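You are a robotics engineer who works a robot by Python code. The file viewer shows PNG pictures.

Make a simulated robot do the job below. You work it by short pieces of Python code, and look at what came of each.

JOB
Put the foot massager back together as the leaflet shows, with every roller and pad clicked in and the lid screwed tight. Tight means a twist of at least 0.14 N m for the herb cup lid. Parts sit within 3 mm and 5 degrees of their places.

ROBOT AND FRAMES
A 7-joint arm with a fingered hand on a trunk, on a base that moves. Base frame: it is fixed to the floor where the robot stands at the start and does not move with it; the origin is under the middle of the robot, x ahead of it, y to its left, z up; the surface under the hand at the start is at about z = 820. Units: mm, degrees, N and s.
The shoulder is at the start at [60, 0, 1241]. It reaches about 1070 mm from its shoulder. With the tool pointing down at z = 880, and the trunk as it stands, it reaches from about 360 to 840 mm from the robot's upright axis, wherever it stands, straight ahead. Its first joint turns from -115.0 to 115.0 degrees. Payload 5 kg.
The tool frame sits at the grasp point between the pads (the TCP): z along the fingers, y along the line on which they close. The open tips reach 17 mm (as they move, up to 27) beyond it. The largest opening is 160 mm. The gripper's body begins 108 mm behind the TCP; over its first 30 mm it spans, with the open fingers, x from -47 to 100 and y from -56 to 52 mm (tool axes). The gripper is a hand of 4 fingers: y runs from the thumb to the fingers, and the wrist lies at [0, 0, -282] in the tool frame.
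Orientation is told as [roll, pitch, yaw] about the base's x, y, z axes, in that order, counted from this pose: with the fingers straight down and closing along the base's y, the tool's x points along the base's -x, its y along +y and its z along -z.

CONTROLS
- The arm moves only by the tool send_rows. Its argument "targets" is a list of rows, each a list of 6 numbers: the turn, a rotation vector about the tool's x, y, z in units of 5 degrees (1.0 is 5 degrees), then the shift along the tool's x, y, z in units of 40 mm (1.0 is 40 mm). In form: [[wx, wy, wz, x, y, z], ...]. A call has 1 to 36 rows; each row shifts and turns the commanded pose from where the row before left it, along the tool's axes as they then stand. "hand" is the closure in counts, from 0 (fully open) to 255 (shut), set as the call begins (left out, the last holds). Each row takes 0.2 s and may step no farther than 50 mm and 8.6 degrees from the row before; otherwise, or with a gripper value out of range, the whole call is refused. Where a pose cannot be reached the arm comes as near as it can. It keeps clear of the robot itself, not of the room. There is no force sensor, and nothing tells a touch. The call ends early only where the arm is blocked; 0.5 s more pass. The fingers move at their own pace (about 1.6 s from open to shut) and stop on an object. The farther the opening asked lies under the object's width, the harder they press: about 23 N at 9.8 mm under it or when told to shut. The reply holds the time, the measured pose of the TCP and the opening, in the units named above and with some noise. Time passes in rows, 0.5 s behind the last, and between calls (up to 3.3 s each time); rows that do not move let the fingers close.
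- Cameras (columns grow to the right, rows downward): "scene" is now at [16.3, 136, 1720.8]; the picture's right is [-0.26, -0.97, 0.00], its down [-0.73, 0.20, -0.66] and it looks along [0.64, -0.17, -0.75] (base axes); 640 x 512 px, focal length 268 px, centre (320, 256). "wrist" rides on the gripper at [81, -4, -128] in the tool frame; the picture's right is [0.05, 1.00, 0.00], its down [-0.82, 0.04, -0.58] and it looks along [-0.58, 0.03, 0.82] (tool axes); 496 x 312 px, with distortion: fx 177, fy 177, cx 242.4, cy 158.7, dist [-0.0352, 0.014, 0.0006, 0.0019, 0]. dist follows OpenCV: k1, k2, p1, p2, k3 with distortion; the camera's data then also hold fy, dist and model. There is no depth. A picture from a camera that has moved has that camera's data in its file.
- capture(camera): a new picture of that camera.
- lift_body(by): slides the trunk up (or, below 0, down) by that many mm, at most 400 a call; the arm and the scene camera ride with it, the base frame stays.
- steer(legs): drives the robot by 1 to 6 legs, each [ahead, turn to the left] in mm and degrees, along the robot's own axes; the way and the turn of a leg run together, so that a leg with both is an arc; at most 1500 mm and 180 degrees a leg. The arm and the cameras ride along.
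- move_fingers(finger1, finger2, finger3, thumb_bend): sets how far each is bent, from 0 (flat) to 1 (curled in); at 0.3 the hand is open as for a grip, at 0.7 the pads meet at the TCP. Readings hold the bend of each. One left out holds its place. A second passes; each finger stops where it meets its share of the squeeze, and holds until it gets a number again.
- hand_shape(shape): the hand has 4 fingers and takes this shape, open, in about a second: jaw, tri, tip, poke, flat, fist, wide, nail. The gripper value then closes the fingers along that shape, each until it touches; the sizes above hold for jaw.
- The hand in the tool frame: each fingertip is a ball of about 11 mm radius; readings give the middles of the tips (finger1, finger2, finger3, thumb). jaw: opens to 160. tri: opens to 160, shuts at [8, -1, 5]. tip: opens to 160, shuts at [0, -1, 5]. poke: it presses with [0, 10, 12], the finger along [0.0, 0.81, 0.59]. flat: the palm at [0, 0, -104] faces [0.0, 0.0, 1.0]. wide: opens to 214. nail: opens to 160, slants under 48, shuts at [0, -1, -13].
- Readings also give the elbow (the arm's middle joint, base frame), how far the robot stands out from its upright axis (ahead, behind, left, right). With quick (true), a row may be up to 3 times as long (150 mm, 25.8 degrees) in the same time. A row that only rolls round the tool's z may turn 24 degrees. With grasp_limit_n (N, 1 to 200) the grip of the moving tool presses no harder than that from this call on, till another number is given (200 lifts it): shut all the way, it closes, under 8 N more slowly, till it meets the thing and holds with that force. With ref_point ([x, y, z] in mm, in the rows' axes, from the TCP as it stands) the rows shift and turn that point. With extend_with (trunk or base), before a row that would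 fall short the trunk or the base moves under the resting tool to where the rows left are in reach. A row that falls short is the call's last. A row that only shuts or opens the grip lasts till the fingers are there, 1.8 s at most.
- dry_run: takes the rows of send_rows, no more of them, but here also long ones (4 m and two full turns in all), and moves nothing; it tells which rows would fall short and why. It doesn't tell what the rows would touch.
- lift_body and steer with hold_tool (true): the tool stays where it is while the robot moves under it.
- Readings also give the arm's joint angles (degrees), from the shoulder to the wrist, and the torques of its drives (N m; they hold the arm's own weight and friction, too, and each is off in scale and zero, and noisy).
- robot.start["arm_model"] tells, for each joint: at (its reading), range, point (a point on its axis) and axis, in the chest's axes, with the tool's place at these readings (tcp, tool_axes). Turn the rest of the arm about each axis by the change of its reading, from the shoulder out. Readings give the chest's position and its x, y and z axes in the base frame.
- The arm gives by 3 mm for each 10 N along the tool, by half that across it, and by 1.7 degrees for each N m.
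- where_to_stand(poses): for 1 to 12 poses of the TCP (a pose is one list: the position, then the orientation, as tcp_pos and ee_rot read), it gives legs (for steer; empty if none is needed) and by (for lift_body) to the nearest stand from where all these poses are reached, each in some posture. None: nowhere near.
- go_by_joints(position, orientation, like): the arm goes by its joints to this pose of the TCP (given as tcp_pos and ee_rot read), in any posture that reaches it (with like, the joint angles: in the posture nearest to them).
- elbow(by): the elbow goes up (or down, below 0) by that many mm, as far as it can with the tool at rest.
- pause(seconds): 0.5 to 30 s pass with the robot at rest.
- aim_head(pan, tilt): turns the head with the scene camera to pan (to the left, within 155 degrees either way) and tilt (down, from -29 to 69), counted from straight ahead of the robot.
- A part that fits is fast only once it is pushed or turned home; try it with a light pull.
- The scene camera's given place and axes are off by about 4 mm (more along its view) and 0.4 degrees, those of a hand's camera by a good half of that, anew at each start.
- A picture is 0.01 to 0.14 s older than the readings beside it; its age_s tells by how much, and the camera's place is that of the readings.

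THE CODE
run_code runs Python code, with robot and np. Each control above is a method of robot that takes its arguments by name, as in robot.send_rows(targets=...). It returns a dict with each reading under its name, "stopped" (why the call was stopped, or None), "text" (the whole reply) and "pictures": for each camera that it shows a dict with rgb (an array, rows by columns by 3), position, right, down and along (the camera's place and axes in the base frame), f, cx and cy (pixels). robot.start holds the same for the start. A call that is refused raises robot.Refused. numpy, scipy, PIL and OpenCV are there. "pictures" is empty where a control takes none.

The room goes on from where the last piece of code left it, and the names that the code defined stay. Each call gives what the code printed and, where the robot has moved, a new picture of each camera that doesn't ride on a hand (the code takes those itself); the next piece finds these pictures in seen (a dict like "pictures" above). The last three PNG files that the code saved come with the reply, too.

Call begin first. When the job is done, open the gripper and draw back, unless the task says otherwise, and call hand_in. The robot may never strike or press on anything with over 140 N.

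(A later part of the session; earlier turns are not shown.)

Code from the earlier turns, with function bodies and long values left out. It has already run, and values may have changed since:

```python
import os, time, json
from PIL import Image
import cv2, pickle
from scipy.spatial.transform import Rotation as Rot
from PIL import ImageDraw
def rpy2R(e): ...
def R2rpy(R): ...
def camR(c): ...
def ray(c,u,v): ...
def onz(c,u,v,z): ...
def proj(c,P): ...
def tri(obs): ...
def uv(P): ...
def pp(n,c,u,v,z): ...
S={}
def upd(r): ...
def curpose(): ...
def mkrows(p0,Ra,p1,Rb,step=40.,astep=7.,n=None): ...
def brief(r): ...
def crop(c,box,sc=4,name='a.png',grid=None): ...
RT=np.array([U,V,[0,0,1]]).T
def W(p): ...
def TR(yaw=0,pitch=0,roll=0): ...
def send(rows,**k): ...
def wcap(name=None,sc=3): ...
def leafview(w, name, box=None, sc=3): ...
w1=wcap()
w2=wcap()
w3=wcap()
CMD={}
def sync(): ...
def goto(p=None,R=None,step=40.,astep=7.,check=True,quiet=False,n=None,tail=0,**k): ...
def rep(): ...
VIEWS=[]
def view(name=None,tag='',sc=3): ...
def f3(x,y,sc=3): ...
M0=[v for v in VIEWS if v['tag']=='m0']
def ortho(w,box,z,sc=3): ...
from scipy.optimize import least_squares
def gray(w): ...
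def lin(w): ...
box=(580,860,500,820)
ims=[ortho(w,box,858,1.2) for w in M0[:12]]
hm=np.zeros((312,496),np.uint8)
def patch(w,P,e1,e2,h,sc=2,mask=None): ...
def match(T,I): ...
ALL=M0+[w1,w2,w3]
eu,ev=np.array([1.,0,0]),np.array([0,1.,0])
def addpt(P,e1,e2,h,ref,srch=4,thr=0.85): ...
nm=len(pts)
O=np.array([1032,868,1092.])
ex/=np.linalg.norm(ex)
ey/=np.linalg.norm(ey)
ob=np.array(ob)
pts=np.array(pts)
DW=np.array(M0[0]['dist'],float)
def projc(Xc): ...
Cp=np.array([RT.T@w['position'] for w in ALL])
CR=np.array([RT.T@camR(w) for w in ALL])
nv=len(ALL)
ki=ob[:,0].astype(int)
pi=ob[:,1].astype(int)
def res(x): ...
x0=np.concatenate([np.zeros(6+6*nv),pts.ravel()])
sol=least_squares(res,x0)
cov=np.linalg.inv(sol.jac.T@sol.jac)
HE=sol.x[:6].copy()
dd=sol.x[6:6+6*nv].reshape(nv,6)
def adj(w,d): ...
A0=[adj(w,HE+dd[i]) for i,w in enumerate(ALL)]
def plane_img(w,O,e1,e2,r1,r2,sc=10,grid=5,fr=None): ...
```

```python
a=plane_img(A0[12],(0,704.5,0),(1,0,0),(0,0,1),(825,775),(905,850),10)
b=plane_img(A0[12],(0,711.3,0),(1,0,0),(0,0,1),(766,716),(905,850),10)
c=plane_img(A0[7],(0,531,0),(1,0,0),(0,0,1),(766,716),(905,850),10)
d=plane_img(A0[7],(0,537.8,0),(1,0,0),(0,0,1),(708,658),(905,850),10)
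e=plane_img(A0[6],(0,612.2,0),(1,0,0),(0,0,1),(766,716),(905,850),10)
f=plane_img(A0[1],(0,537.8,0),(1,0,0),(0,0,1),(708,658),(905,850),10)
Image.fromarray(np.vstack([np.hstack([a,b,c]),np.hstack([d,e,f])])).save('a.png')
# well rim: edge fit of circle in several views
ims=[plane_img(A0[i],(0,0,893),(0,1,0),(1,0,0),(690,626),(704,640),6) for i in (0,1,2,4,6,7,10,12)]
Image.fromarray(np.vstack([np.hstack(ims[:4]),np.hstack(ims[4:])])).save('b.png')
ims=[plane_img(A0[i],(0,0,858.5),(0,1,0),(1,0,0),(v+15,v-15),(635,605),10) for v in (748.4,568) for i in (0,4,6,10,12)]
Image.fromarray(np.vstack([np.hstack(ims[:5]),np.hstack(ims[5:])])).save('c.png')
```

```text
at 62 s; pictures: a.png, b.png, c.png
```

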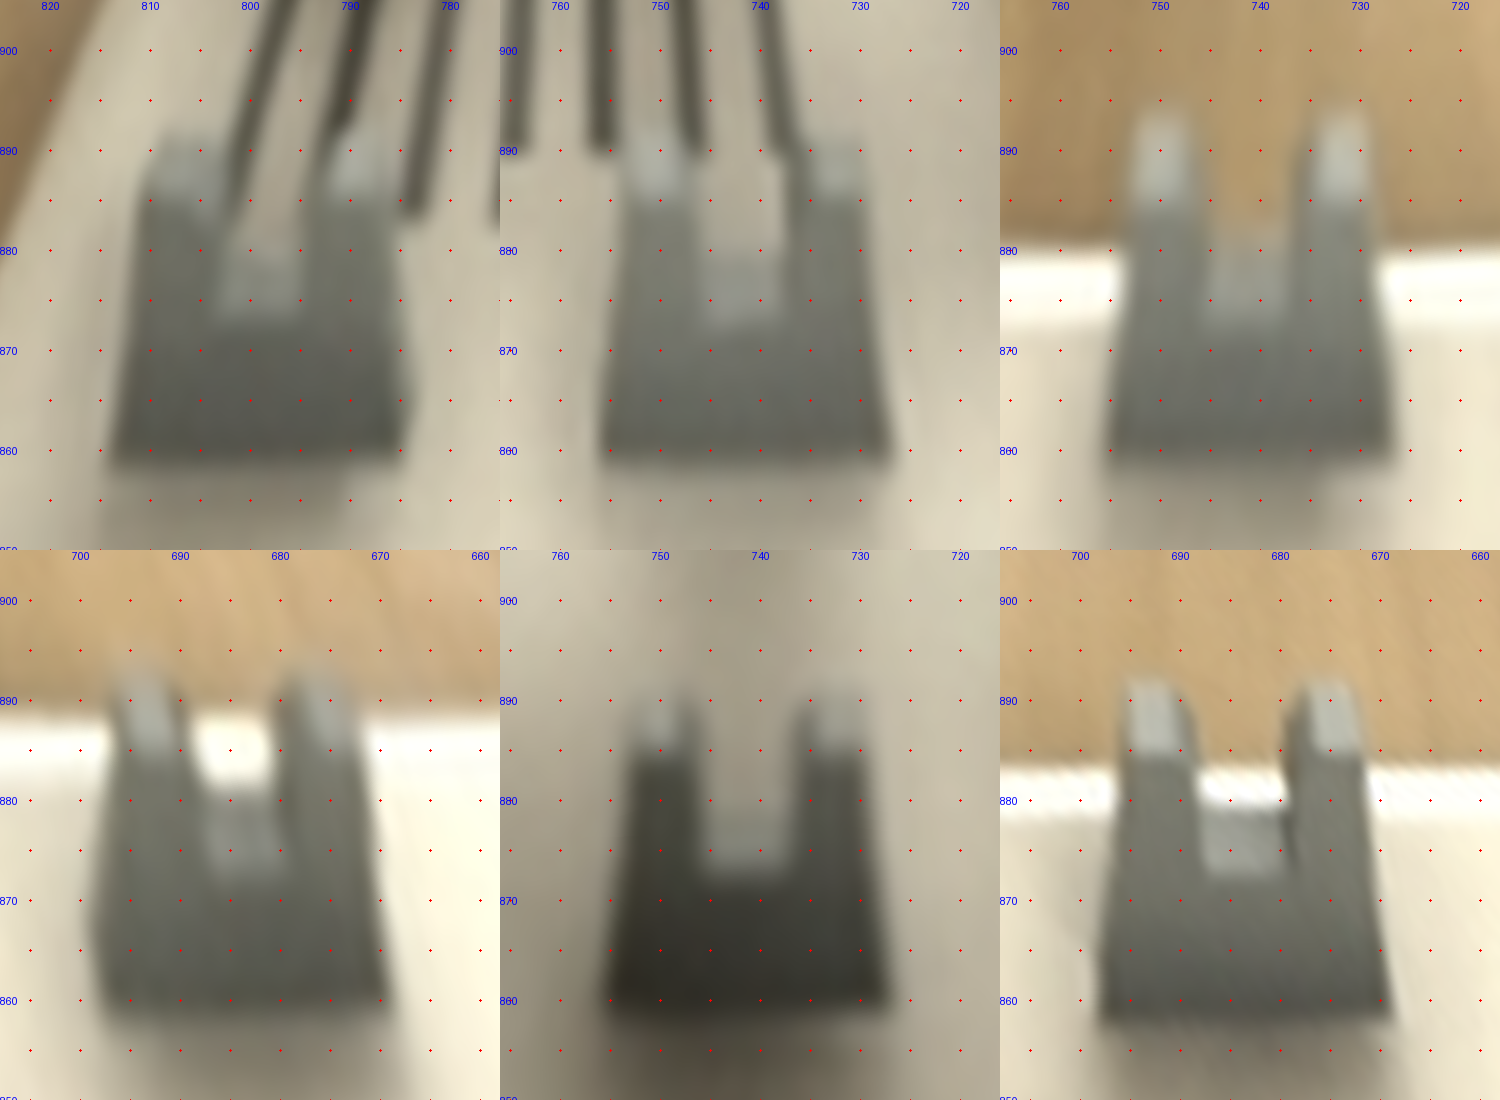

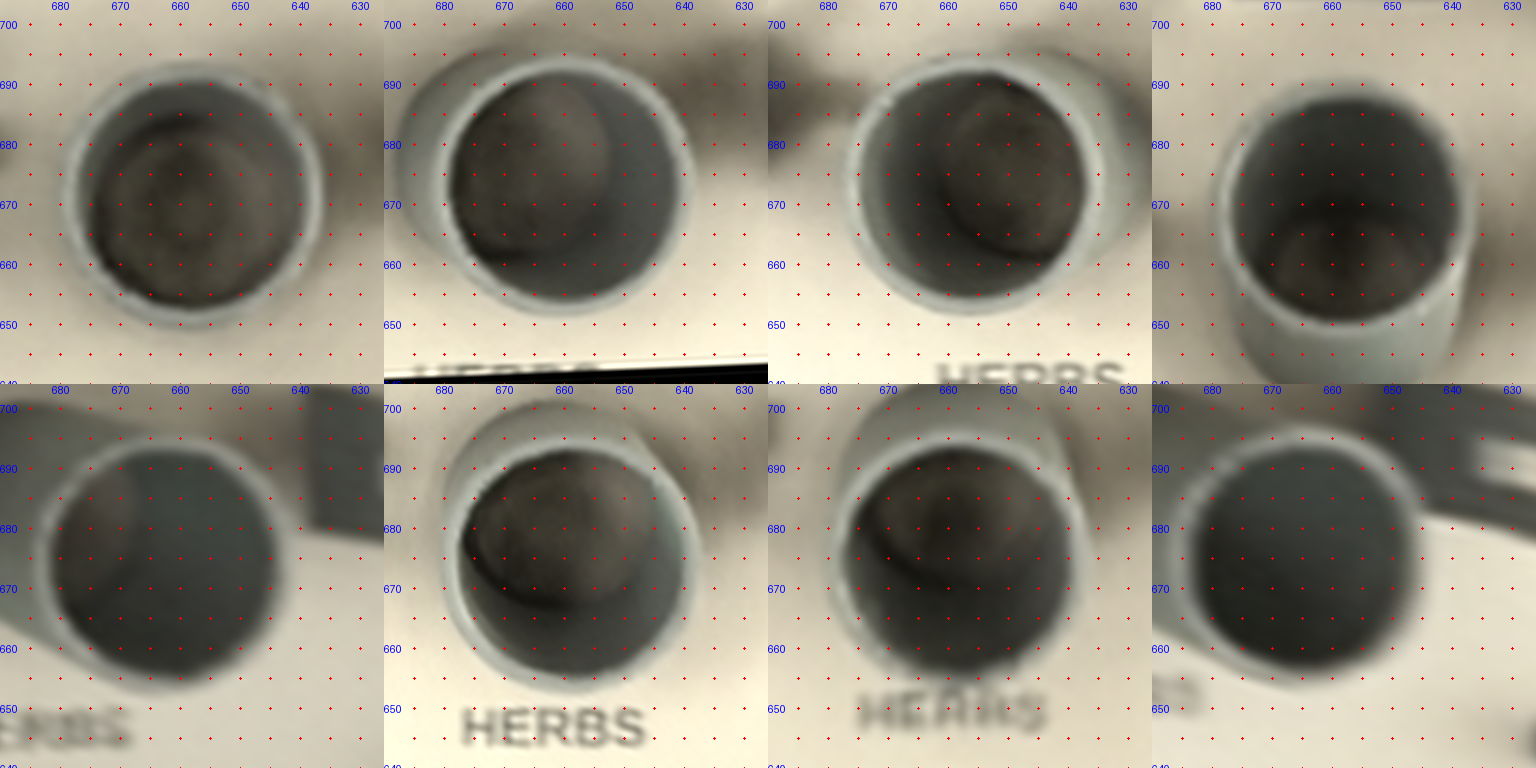

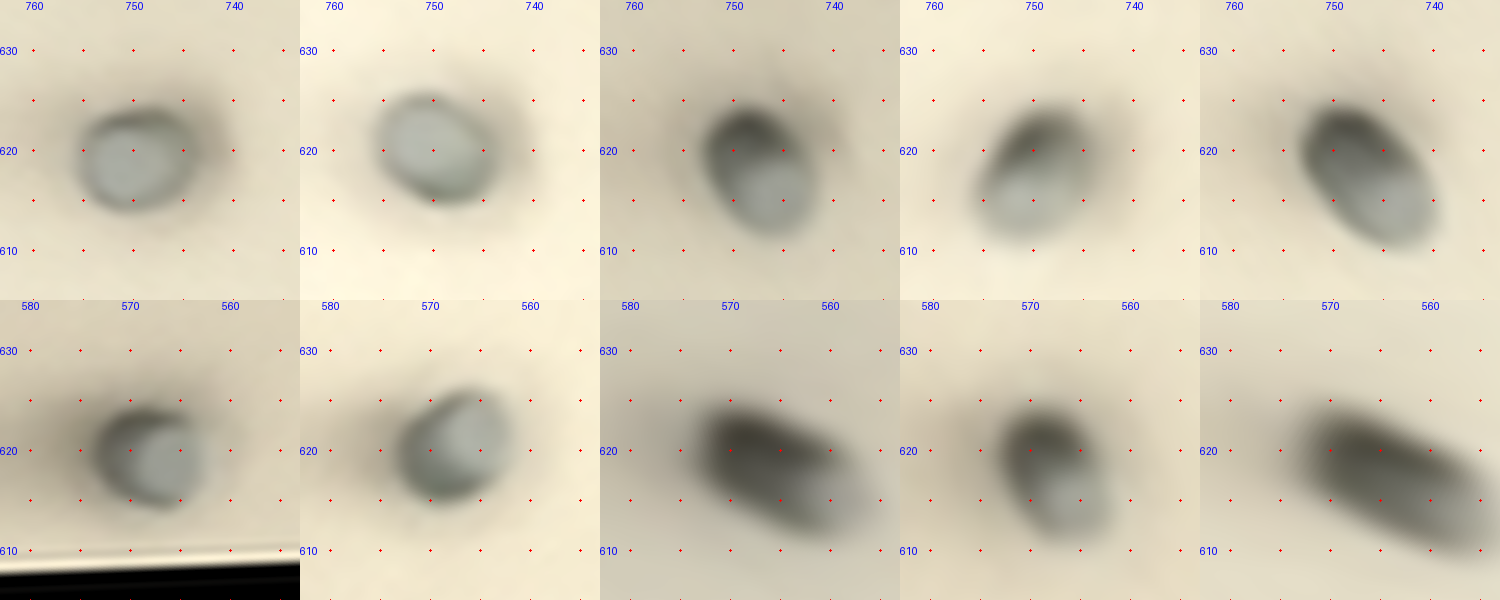

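```python
def wcap(name=None,sc=3):
    w=robot.capture(camera='wrist')['pictures']['wrist']
    if name: Image.fromarray(w['rgb'][::-1,::-1]).resize((496*sc,312*sc),Image.BICUBIC).save(name)
    return w
# nominal wrist camera in the tool frame
CT_p=np.array([81,-4,-128.]); CT_R=Rot.from_rotvec([-28.1,-26.7,83.97],degrees=True).as_matrix()
ps=[];rs=[]
for w in M0:
    p,R=w['tcp']; ps.append(R.T@(w['position']-p)); rs.append(Rot.from_matrix(R.T@camR(w)).as_rotvec(degrees=True))
print(np.mean(ps,0),np.std(ps,0),np.mean(rs,0),np.std(rs,0))
CT_p=np.mean(ps,0); CT_R=Rot.from_rotvec(np.mean(rs,0),degrees=True).as_matrix()
def toolcam(w):
    c=dict(w); c['position']=CT_p; c['right'],c['down'],c['along']=CT_R.T; return adj(c,HE)
def grip(c,n=3,**k):
    r=send([[0]*6]*n,hand=int(c),**k); return r
goto([600,660,1020],TR(-90,0))
I3=np.eye(3); out=[]
for sh in ['jaw','tri','tip']:
    upd(robot.hand_shape(shape=sh))
    for c in (170,200):
        r=grip(c); print(sh,c,r['finger_gap'],r['fingertips'],r['bend'])
    w=wcap(); tc=toolcam(w)
    out.append(np.vstack([plane_img(tc,(0,0,0),(0,1,0),(0,0,1),(80,-80),(-90,40),3,10,I3),plane_img(tc,(30,0,0),(0,1,0),(0,0,1),(80,-80),(-90,40),3,10,I3),cv2.resize(w['rgb'][::-1,::-1][:,100:400],(480,499))]))
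Image.fromarray(np.hstack(out)).save('a.png')
```

```text
[  80.73   -4.32 -127.93] [1.08 0.71 1.04] [-28.18 -26.7   84.02] [0.08 0.09 0.08]
t 63.4 tcp [ 596.72  660.34 1019.8 ] err [-3.28  0.34 -0.2 ] rerr [-0.1  0.1 -0.2] gap 160.2 q [-8.2, 18.2, -12.5, 126.6, -4.2, 41.6, -18.9] stop None
jaw 170 54.2 [[30.1, 36.9, 6.4], [-0.4, 37.4, 6.3], [-29.6, 38.0, 5.9], [-1.1, -38.6, 3.5]] [0.57, 0.57, 0.57, 0.56]
jaw 200 34.5 [[29.5, 26.3, 6.2], [-0.1, 27.1, 5.5], [-30.0, 27.0, 6.0], [0.4, -30.2, 3.5]] [0.62, 0.62, 0.62, 0.62]
tri 170 53.6 [[29.8, 36.1, 5.7], [-0.4, 37.2, 6.5], [-30.3, 116.9, -7.7], [0.1, -39.6, 3.7]] [0.57, 0.57, 0.07, 0.56]
tri 200 33.9 [[30.4, 27.4, 7.0], [0.0, 28.3, 6.3], [-29.8, 121.5, -13.0], [-0.6, -29.9, 4.2]] [0.61, 0.61, 0.03, 0.61]
tip 170 53.1 [[30.4, 122.2, -12.4], [-0.2, 36.7, 5.7], [-30.1, 125.0, -15.1], [0.3, -40.1, 4.6]] [0.03, 0.57, 0.02, 0.56]
tip 200 33.9 [[30.1, 124.5, -15.2], [0.1, 27.4, 5.3], [-29.9, 124.9, -13.7], [0.7, -28.9, 3.8]] [0.02, 0.62, 0.02, 0.61]
at 80 s; pictures: scene, a.png
```

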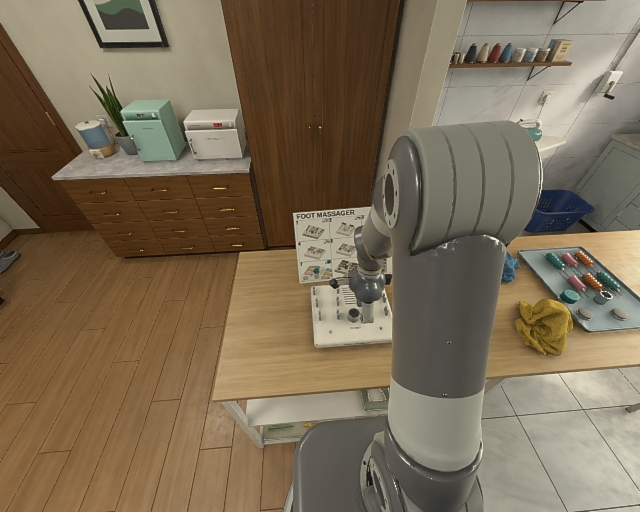

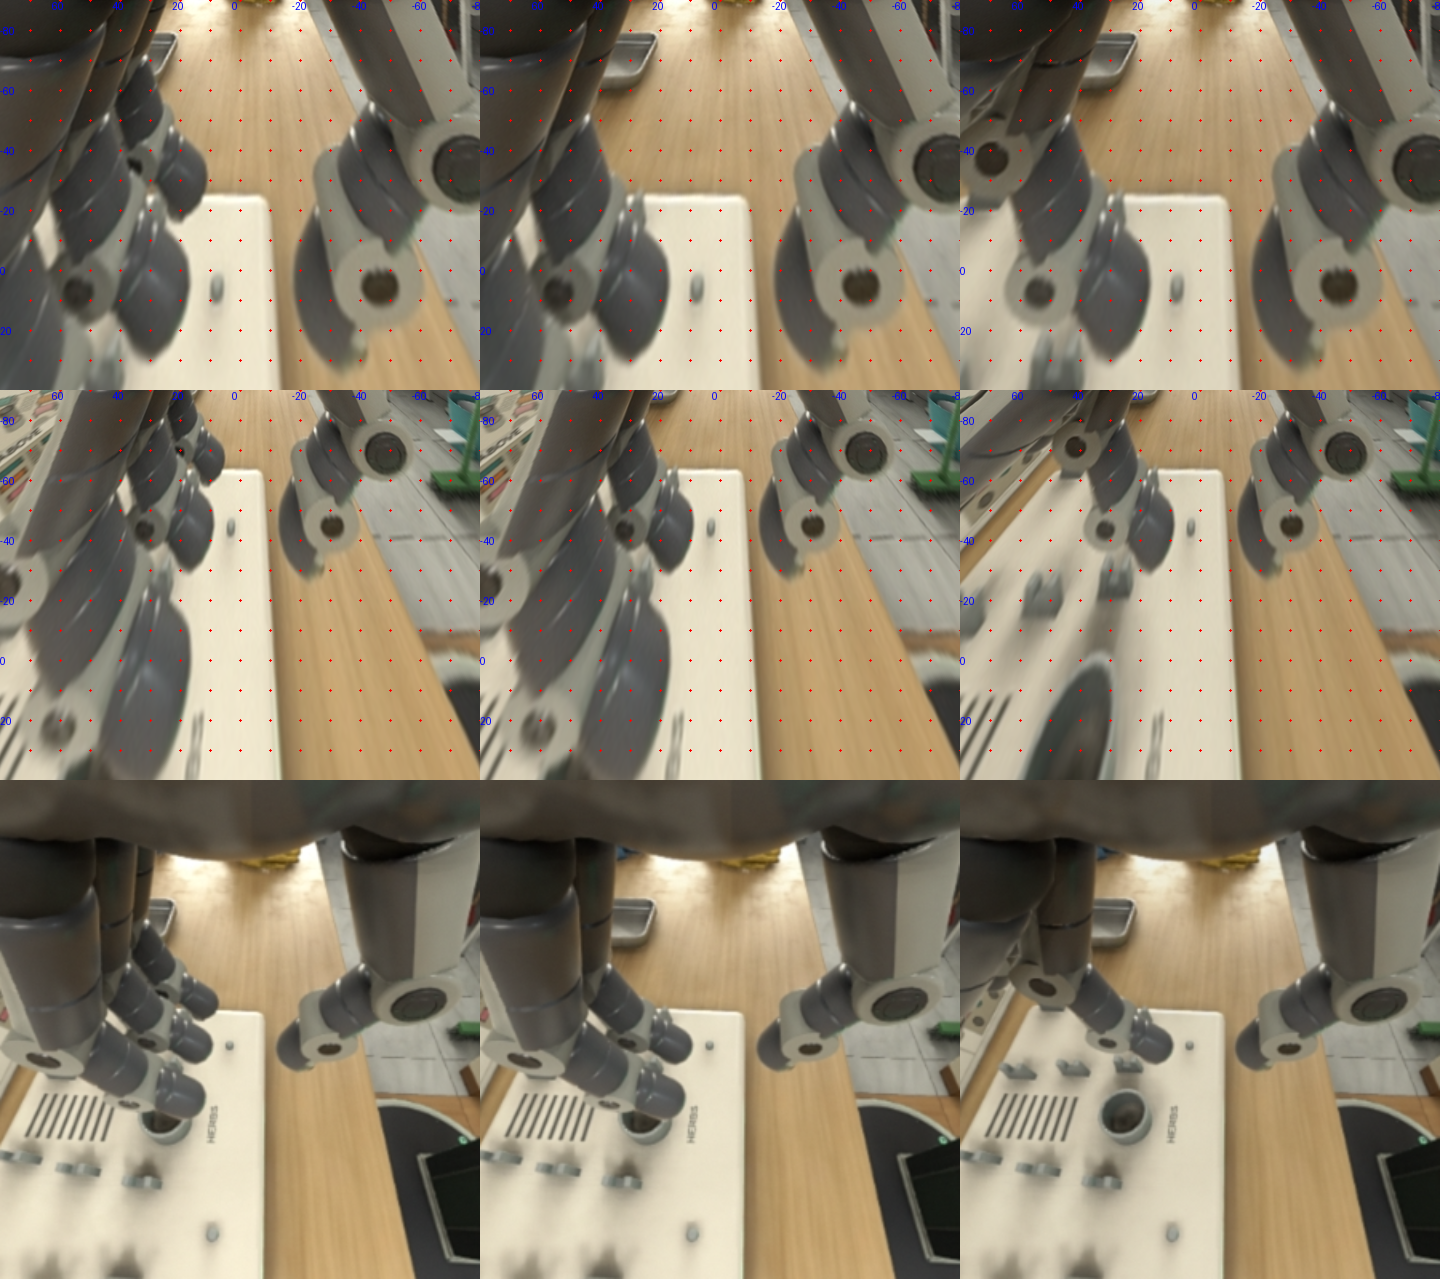

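```python
def basepose():
    c=uv(np.array(S['chest position'])); ax=np.array(S['chest axes'])[:,0]
    a=uv(ax); return c[0],c[1],np.degrees(np.arctan2(a[1],a[0]))
def wrap(a): return (a+180)%360-180
def leg(a,t):
    r=robot.steer(legs=[[float(a),float(t)]]); upd(r); sync()
    if r['stopped']: print('STEER STOPPED',r['stopped'],basepose()); raise RuntimeError('bump')
def stow(R=None):
    u,v,h=basepose(); p=uv(CMD['p'])
    if p[2]<1000: goto([p[0],p[1],1010],quiet=True)
    goto([u+500,v,1060],R,quiet=True)
def drive(vt,ut=120,ulane=55):
    u,v,h=basepose()
    leg(ulane-u,0); u,v,h=basepose()
    ht=np.degrees(np.arctan2(vt-v,ulane-u)); leg(0,wrap(ht-h)); u,v,h=basepose()
    ht=np.degrees(np.arctan2(vt-v,ulane-u))
    d=np.hypot(vt-v,ulane-u); leg(d,2*wrap(ht-h)); u,v,h=basepose(); print('lane end',np.round([u,v,h],1))
    leg(0,wrap(-h)); u,v,h=basepose()
    leg(ut-u,0); print('stand',np.round(basepose(),1),'t',S['t'],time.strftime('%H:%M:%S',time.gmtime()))
print(S['chest axes'],basepose())
upd(robot.hand_shape(shape='jaw'))
stow(TR(-30,0)); rep()
drive(-360,ut=60)
upd(robot.aim_head(pan=0,tilt=55))
```

```text
[[0.9787, -0.2053, -0.0001], [0.2053, 0.9787, -0.0001], [0.0001, 0.0, 1.0]] (np.float64(122.2111663894025), np.float64(676.8320033876514), np.float64(24.247050625875485))
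t 83.0 tcp [ 622.21  677.62 1058.  ] err [-0.    0.78 -2.  ] rerr [-0.17  0.1  -0.2 ] gap 159.8 q [0.4, 16.0, -0.3, 121.2, -13.2, 49.8, -73.0] stop None
Traceback (most recent call last):
  File "code21", line 24, in <module>
    drive(-360,ut=60)
    ~~~~~^^^^^^^^^^^^
  File "code21", line 18, in drive
    d=np.hypot(vt-v,ulane-u); leg(d,2*wrap(ht-h)); u,v,h=basepose(); print('lane end',np.round([u,v,h],1))
                              ~~~^^^^^^^^^^^^^^^^
  File "code21", line 7, in leg
    r=robot.steer(legs=[[float(a),float(t)]]); upd(r); sync()
Refused: 262.43894758605904 is not a number from -180 to 180
at 89 s; pictures: scene
```

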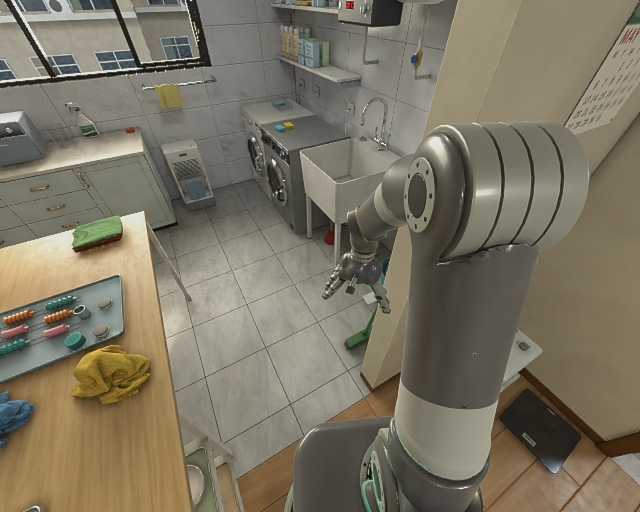

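```python
def basepose():
    c=uv(np.array(S['chest position'])); a=uv(np.array(S['chest axes'])[0])
    h=np.degrees(np.arctan2(a[1],a[0]))
    assert abs(wrap(h-12.4-S['robot x, y, heading'][2]))<2
    return float(c[0]),float(c[1]),float(h)
def lane(vt,ulane=55):
    u,v,h=basepose()
    ht=np.degrees(np.arctan2(vt-v,ulane-u)); assert abs(abs(ht)-90)<6
    leg(0,wrap(ht-h)); u,v,h=basepose()
    ht=np.degrees(np.arctan2(vt-v,ulane-u)); e=wrap(ht-h); assert abs(e)<4,e
    leg(np.hypot(vt-v,ulane-u),2*e); u,v,h=basepose(); print('lane end',np.round([u,v,h],1))
    assert abs(u-ulane)<45
def face(ut):
    u,v,h=basepose(); leg(0,wrap(-h)); u,v,h=basepose(); assert abs(h)<4
    if abs(ut-u)>5: leg(ut-u,0)
    print('stand',np.round(basepose(),1),'t',S['t'],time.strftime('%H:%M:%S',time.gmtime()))
def drive(vt,ut=120,ulane=55):
    u,v,h=basepose(); assert abs(h)<5
    leg(ulane-u,0); lane(vt,ulane); face(ut)
print(basepose())
lane(-360); face(60)
upd(robot.aim_head(pan=0,tilt=55))
```

```text
(53.33835850634028, 678.0714929208049, -114.0722395080168)
lane end [  63.1 -341.6  -89. ]
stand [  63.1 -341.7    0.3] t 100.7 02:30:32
at 102 s; pictures: scene
```

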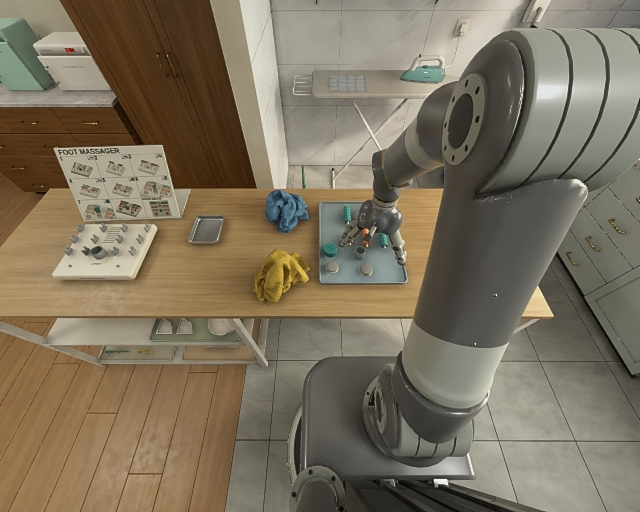

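```python
face(135)
def view(name=None,tag='',sc=3):
    upd(robot.pause(seconds=0.5))
    w=wcap(name,sc); w['tag']=tag; w['tcp']=curpose(); w['chest']=np.array(S['chest position']); VIEWS.append(w); return adj(w,HE)
T0=[]
goto([700,-350,1000],TR(0,0)); T0.append(view('a.png','t0'))
goto([800,-380,950],TR(0,0)); T0.append(view('b.png','t0'))
goto([890,-380,950],TR(0,0)); T0.append(view('c.png','t0'))
```

```text
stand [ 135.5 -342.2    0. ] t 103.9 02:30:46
t 105.4 tcp [ 701.37 -351.18  999.  ] err [ 1.37 -1.18 -1.  ] rerr [0.  0.  0.2] gap 159.8 q [6.2, 29.6, 6.1, 111.1, -16.5, 46.0, -99.6] stop None
t 106.9 tcp [ 800.96 -382.22  950.6 ] err [ 0.96 -2.22  0.6 ] rerr [ 0.2 -0.   0. ] gap 159.8 q [7.8, 45.6, 5.5, 90.1, -19.1, 52.0, -103.8] stop None
t 108.5 tcp [ 891.83 -379.65  949.8 ] err [ 1.83  0.35 -0.2 ] rerr [ 0.2 -0.   0. ] gap 159.8 q [6.1, 57.5, 5.1, 66.3, -23.1, 66.1, -108.6] stop None
at 109 s; pictures: scene, a.png, b.png, c.png
```

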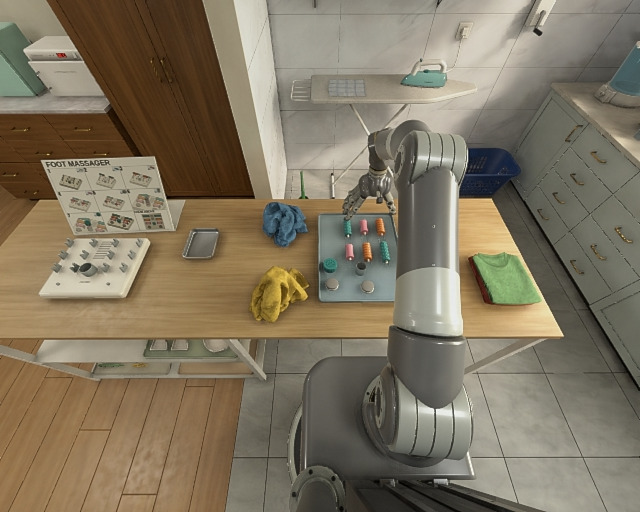

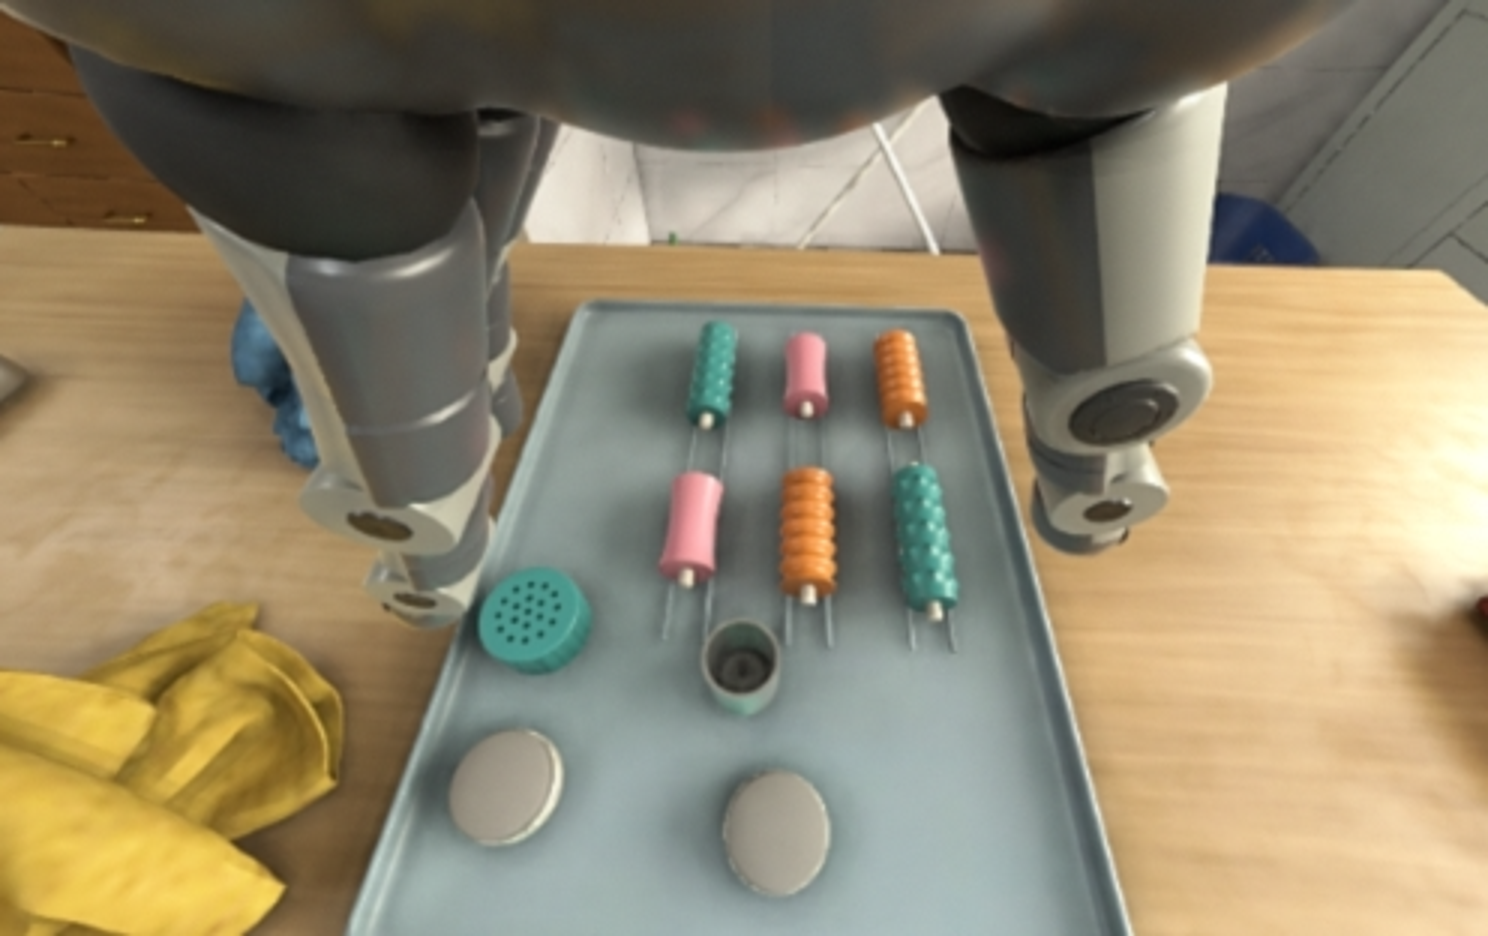

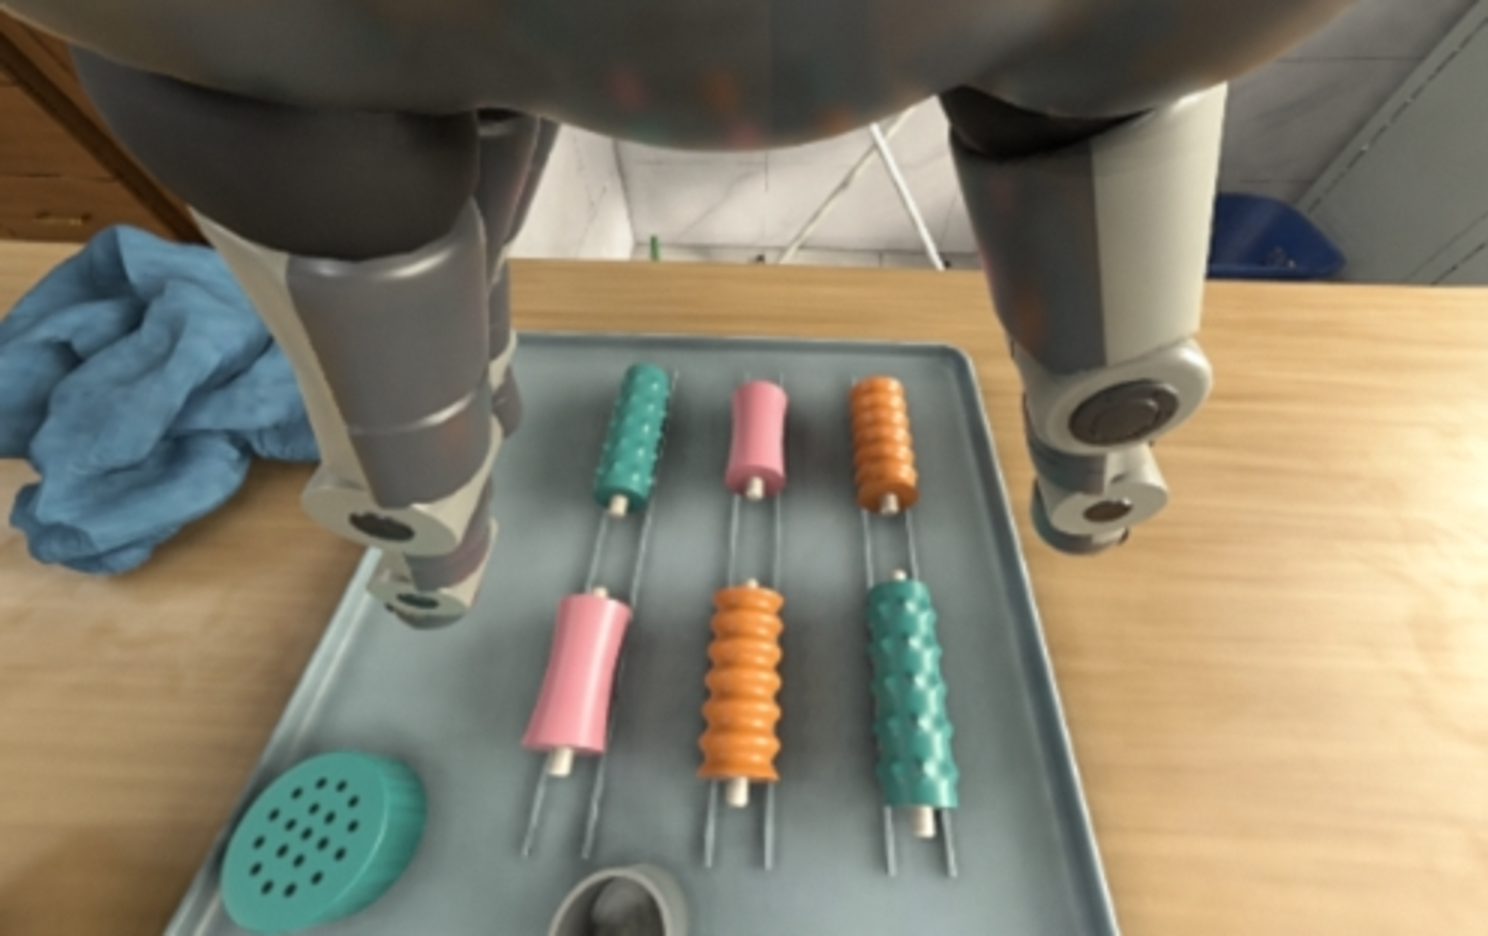

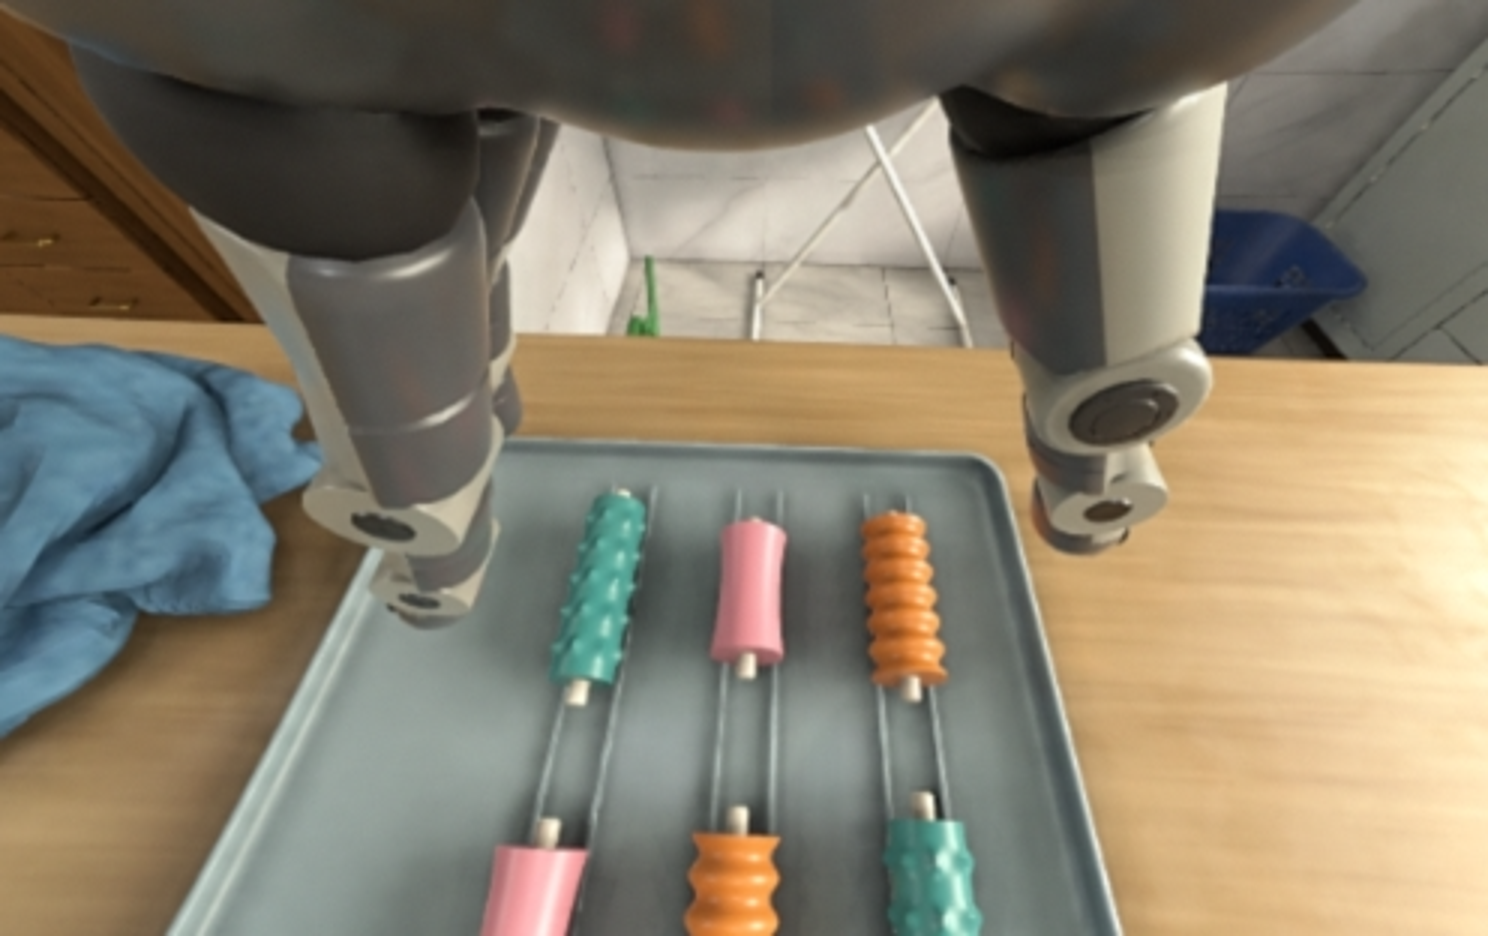

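```python
print(S['fingertips'],S['bend'],S['shape'])
goto([860,-340,950],TR(-90,0)); T0.append(view('a.png','t0'))
goto([700,-270,960],TR(-90,0)); T0.append(view('b.png','t0'))
goto([660,-300,960],TR(-180,0)); T0.append(view('c.png','t0'))
goto([830,-380,960],TR(-180,0)); T0.append(view(None,'t0'))
print(S['fingertips'],S['bend'],S['shape'])
```

```text
[[30.1, 86.2, 9.7], [-0.1, 90.5, 6.7], [-29.8, 91.1, 6.1], [-0.3, -92.6, 3.8]] [0.3, 0.3, 0.3, 0.28] jaw
t 112.1 tcp [ 861.89 -340.36  949.6 ] err [ 1.89 -0.36 -0.4 ] rerr [-0.  -0.3 -0.1] gap 159.8 q [-9.4, 53.6, -15.2, 75.7, -1.3, 61.4, -25.5] stop None
t 114.1 tcp [ 700.58 -271.19  959.9 ] err [ 0.58 -1.19 -0.1 ] rerr [-0.1 -0.4  0. ] gap 159.8 q [-20.4, 34.8, -14.9, 110.8, 3.4, 41.6, -14.3] stop None
t 117.7 tcp [ 662.09 -300.13  958.6 ] err [ 2.09 -0.13 -1.4 ] rerr [ 0.3 -0.3 -0.3] gap 159.8 q [-37.4, 36.5, -38.4, 118.5, 26.6, 43.5, 52.3] stop None
t 119.7 tcp [ 829.42 -381.29  960.8 ] err [-0.58 -1.29  0.8 ] rerr [ 0.2  0.1 -0.2] gap 159.8 q [-19.4, 54.1, -36.0, 83.0, 18.5, 64.2, 46.2] stop None
[[30.1, 86.2, 9.7], [-0.1, 90.5, 6.7], [-29.8, 91.1, 6.1], [-0.3, -92.6, 3.8]] [0.3, 0.3, 0.3, 0.28] jaw
at 120 s; pictures: scene, a.png, b.png, c.png
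```

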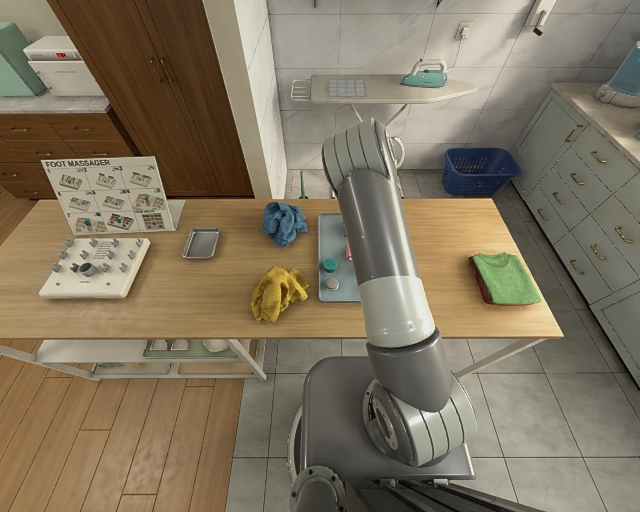

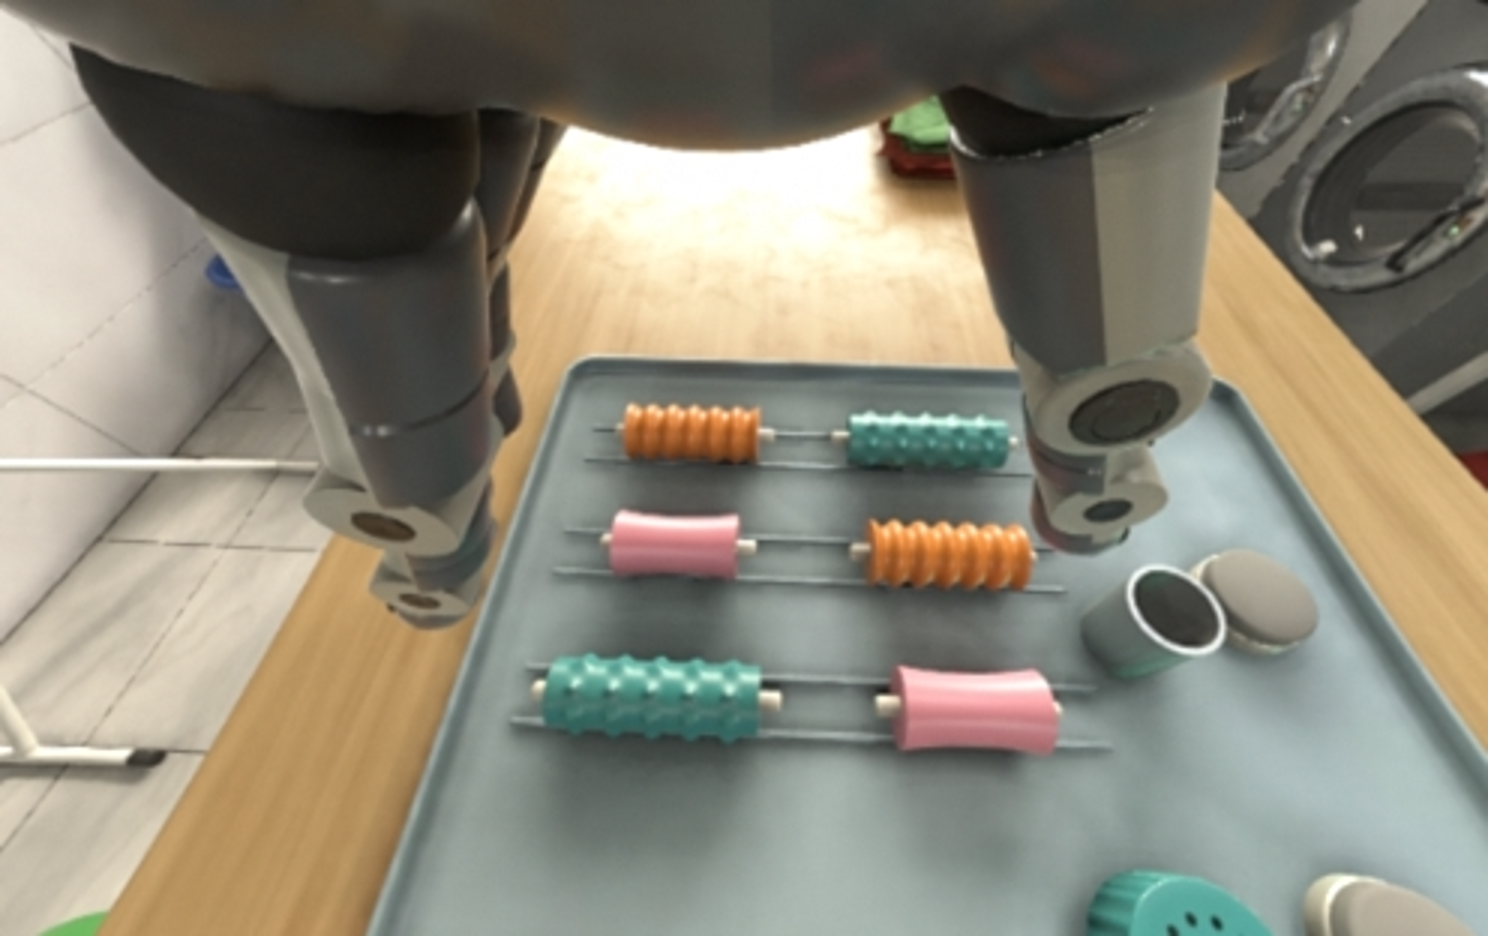

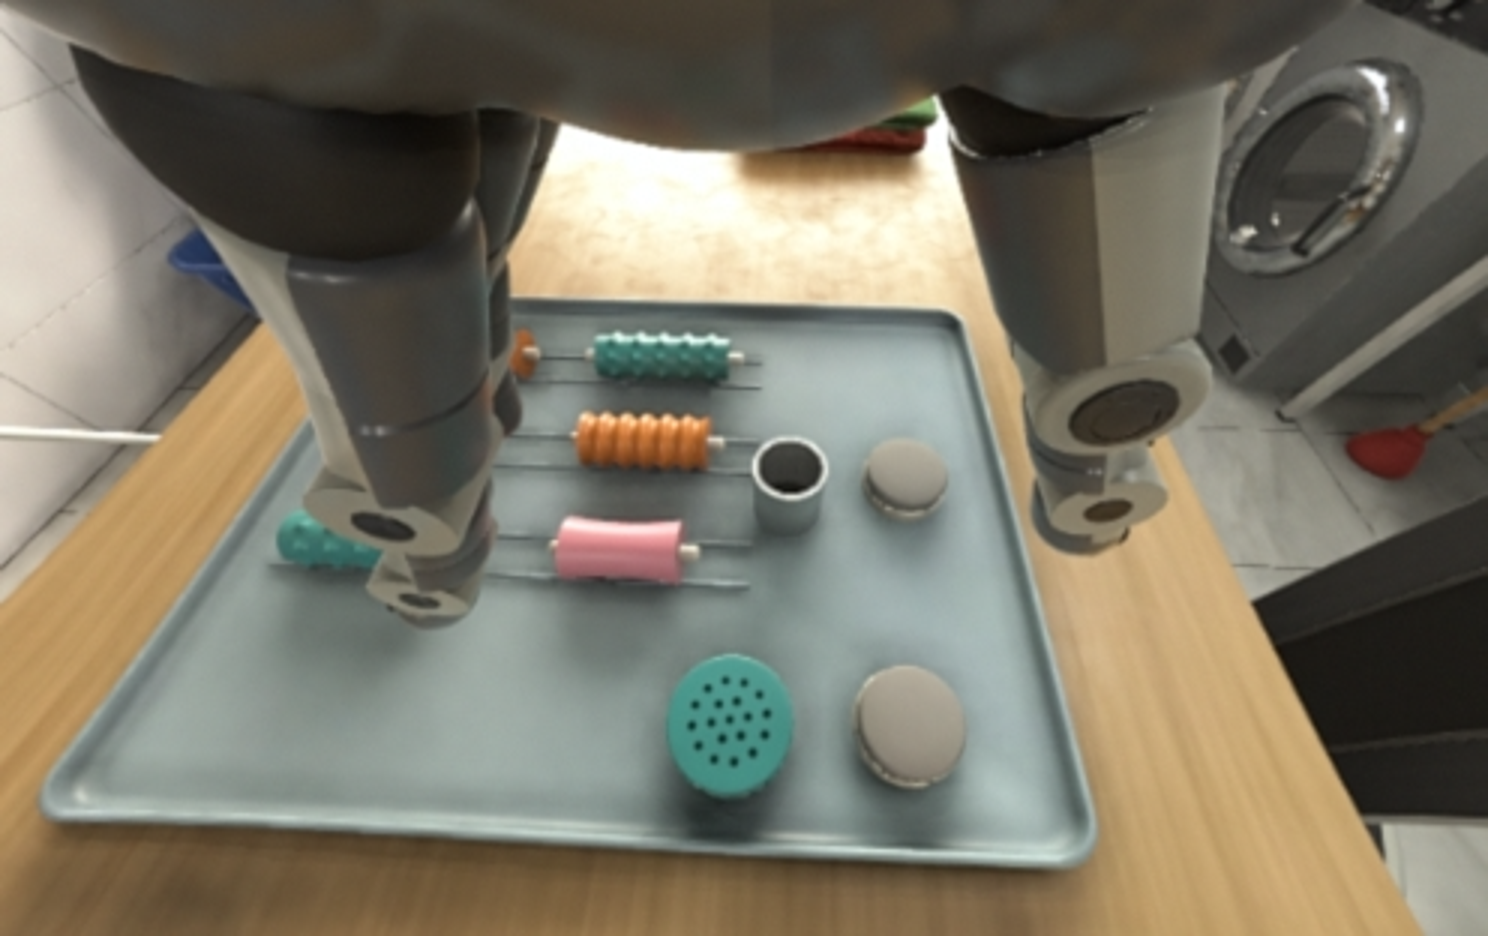

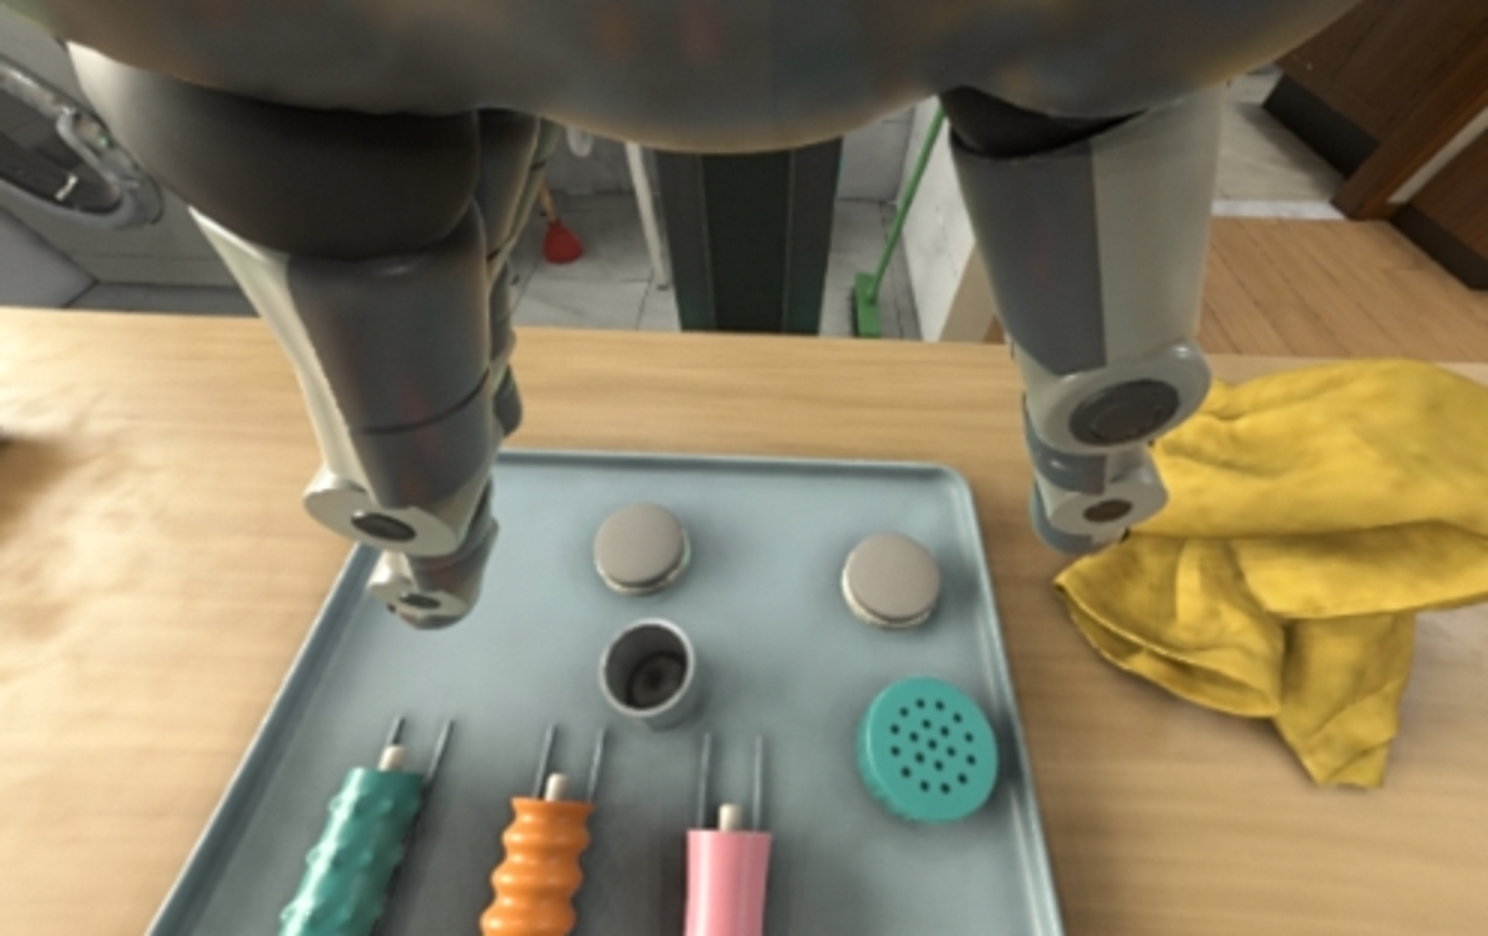

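```python
obs={'rail1':[(0,665,637),(1,526,853),(3,1111,746),(4,749,588),(5,759,738)],
'rail4':[(0,830,646),(1,769,867),(5,552,725)],
'rail6':[(0,953,651),(1,953,876),(4,762,361),(5,401,718)],
'railfar1':[(3,513,720),(4,269,566)],
'tealA near pin':[(0,706,422),(1,617,509),(2,575,700),(3,779,701)],
'pinkA near pin':[(0,806,411),(1,755,491),(2,747,673),(3,754,547)],
'orA near pin':[(0,906,421),(1,890,507),(2,911,695),(3,772,436)],
'pinkB near pin':[(0,686,579),(1,558,772),(4,698,552),(5,730,808)],
'orB near pin':[(0,809,598),(1,737,801),(4,723,443),(5,558,778)],
'tealB near pin':[(0,935,613),(1,924,833),(4,743,358),(5,396,750)],
'lid':[(0,528,612),(1,306,834),(4,730,720),(5,932,745)],
'cup':[(0,741,657),(3,1176,613),(4,790,467),(5,648,668)],
'padA':[(0,501,787),(4,911,723),(5,892,576)],
'padB':[(0,777,832),(3,1260,597),(4,906,474),(5,640,545)]}
for k,o in obs.items():
    P,e=tri([(T0[i],*f3(x,y)) for i,x,y in o]);print(k,uv(P),np.array(e).round(1).tolist())
Image.fromarray(plane_img(T0[3],(0,0,840),(1,0,0),(0,1,0),(985,715),(-490,-280),5.5)).save('a.png')
Image.fromarray(plane_img(T0[6],(0,0,840),(1,0,0),(0,1,0),(985,715),(-490,-280),5.5)).save('b.png')
```

```text
rail1 [ 708.52 -297.43  822.83] [[1.2, -0.6], [-0.8, 0.7], [1.1, -0.6], [0.4, 1.5], [-0.2, 1.2]]
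rail4 [ 708.96 -391.55  822.66] [[0.6, -0.1], [-0.5, 0.7], [0.2, 0.5]]
rail6 [ 709.33 -461.33  822.57] [[0.1, -0.0], [-0.0, 1.0], [0.2, -0.2], [0.0, 1.0]]
railfar1 [ 965.69 -294.49  824.15] [[1.2, -1.7], [-1.3, 1.1]]
tealA near pin [ 851.11 -307.72  842.37] [[0.6, -0.0], [0.1, 0.1], [-0.4, -0.7], [0.7, 0.8]]
pinkA near pin [ 865.42 -376.98  841.38] [[0.4, 0.0], [0.1, -0.2], [-0.2, -0.7], [0.7, 0.6]]
orA near pin [ 859.36 -445.95  841.27] [[0.6, -0.2], [0.5, -0.0], [-0.9, -1.0], [0.8, 0.7]]
pinkB near pin [ 736.17 -307.86  838.62] [[1.1, -1.2], [-0.9, 1.4], [1.1, 0.7], [0.0, 1.2]]
orB near pin [ 729.54 -378.36  837.49] [[0.8, -0.8], [-0.7, 0.8], [0.8, 0.4], [-0.1, 1.0]]
tealB near pin [ 722.88 -447.78  839.3 ] [[0.6, -1.1], [-0.2, 1.5], [1.0, 0.3], [-0.2, 1.5]]
lid [ 711.37 -227.86  848.64] [[0.8, 0.1], [-2.0, 1.1], [0.3, 0.2], [0.0, 1.3]]
cup [ 689.93 -343.59  864.7 ] [[0.9, 0.1], [1.6, 0.8], [0.4, -0.1], [0.0, 1.8]]
padA [ 632.19 -232.83  829.14] [[-0.2, 0.1], [0.3, -0.2], [0.1, 0.4]]
padB [ 621.47 -364.26  833.42] [[0.8, 0.3], [1.7, 0.1], [0.1, 0.3], [-0.1, 1.4]]
at 120 s; pictures: a.png, b.png
```

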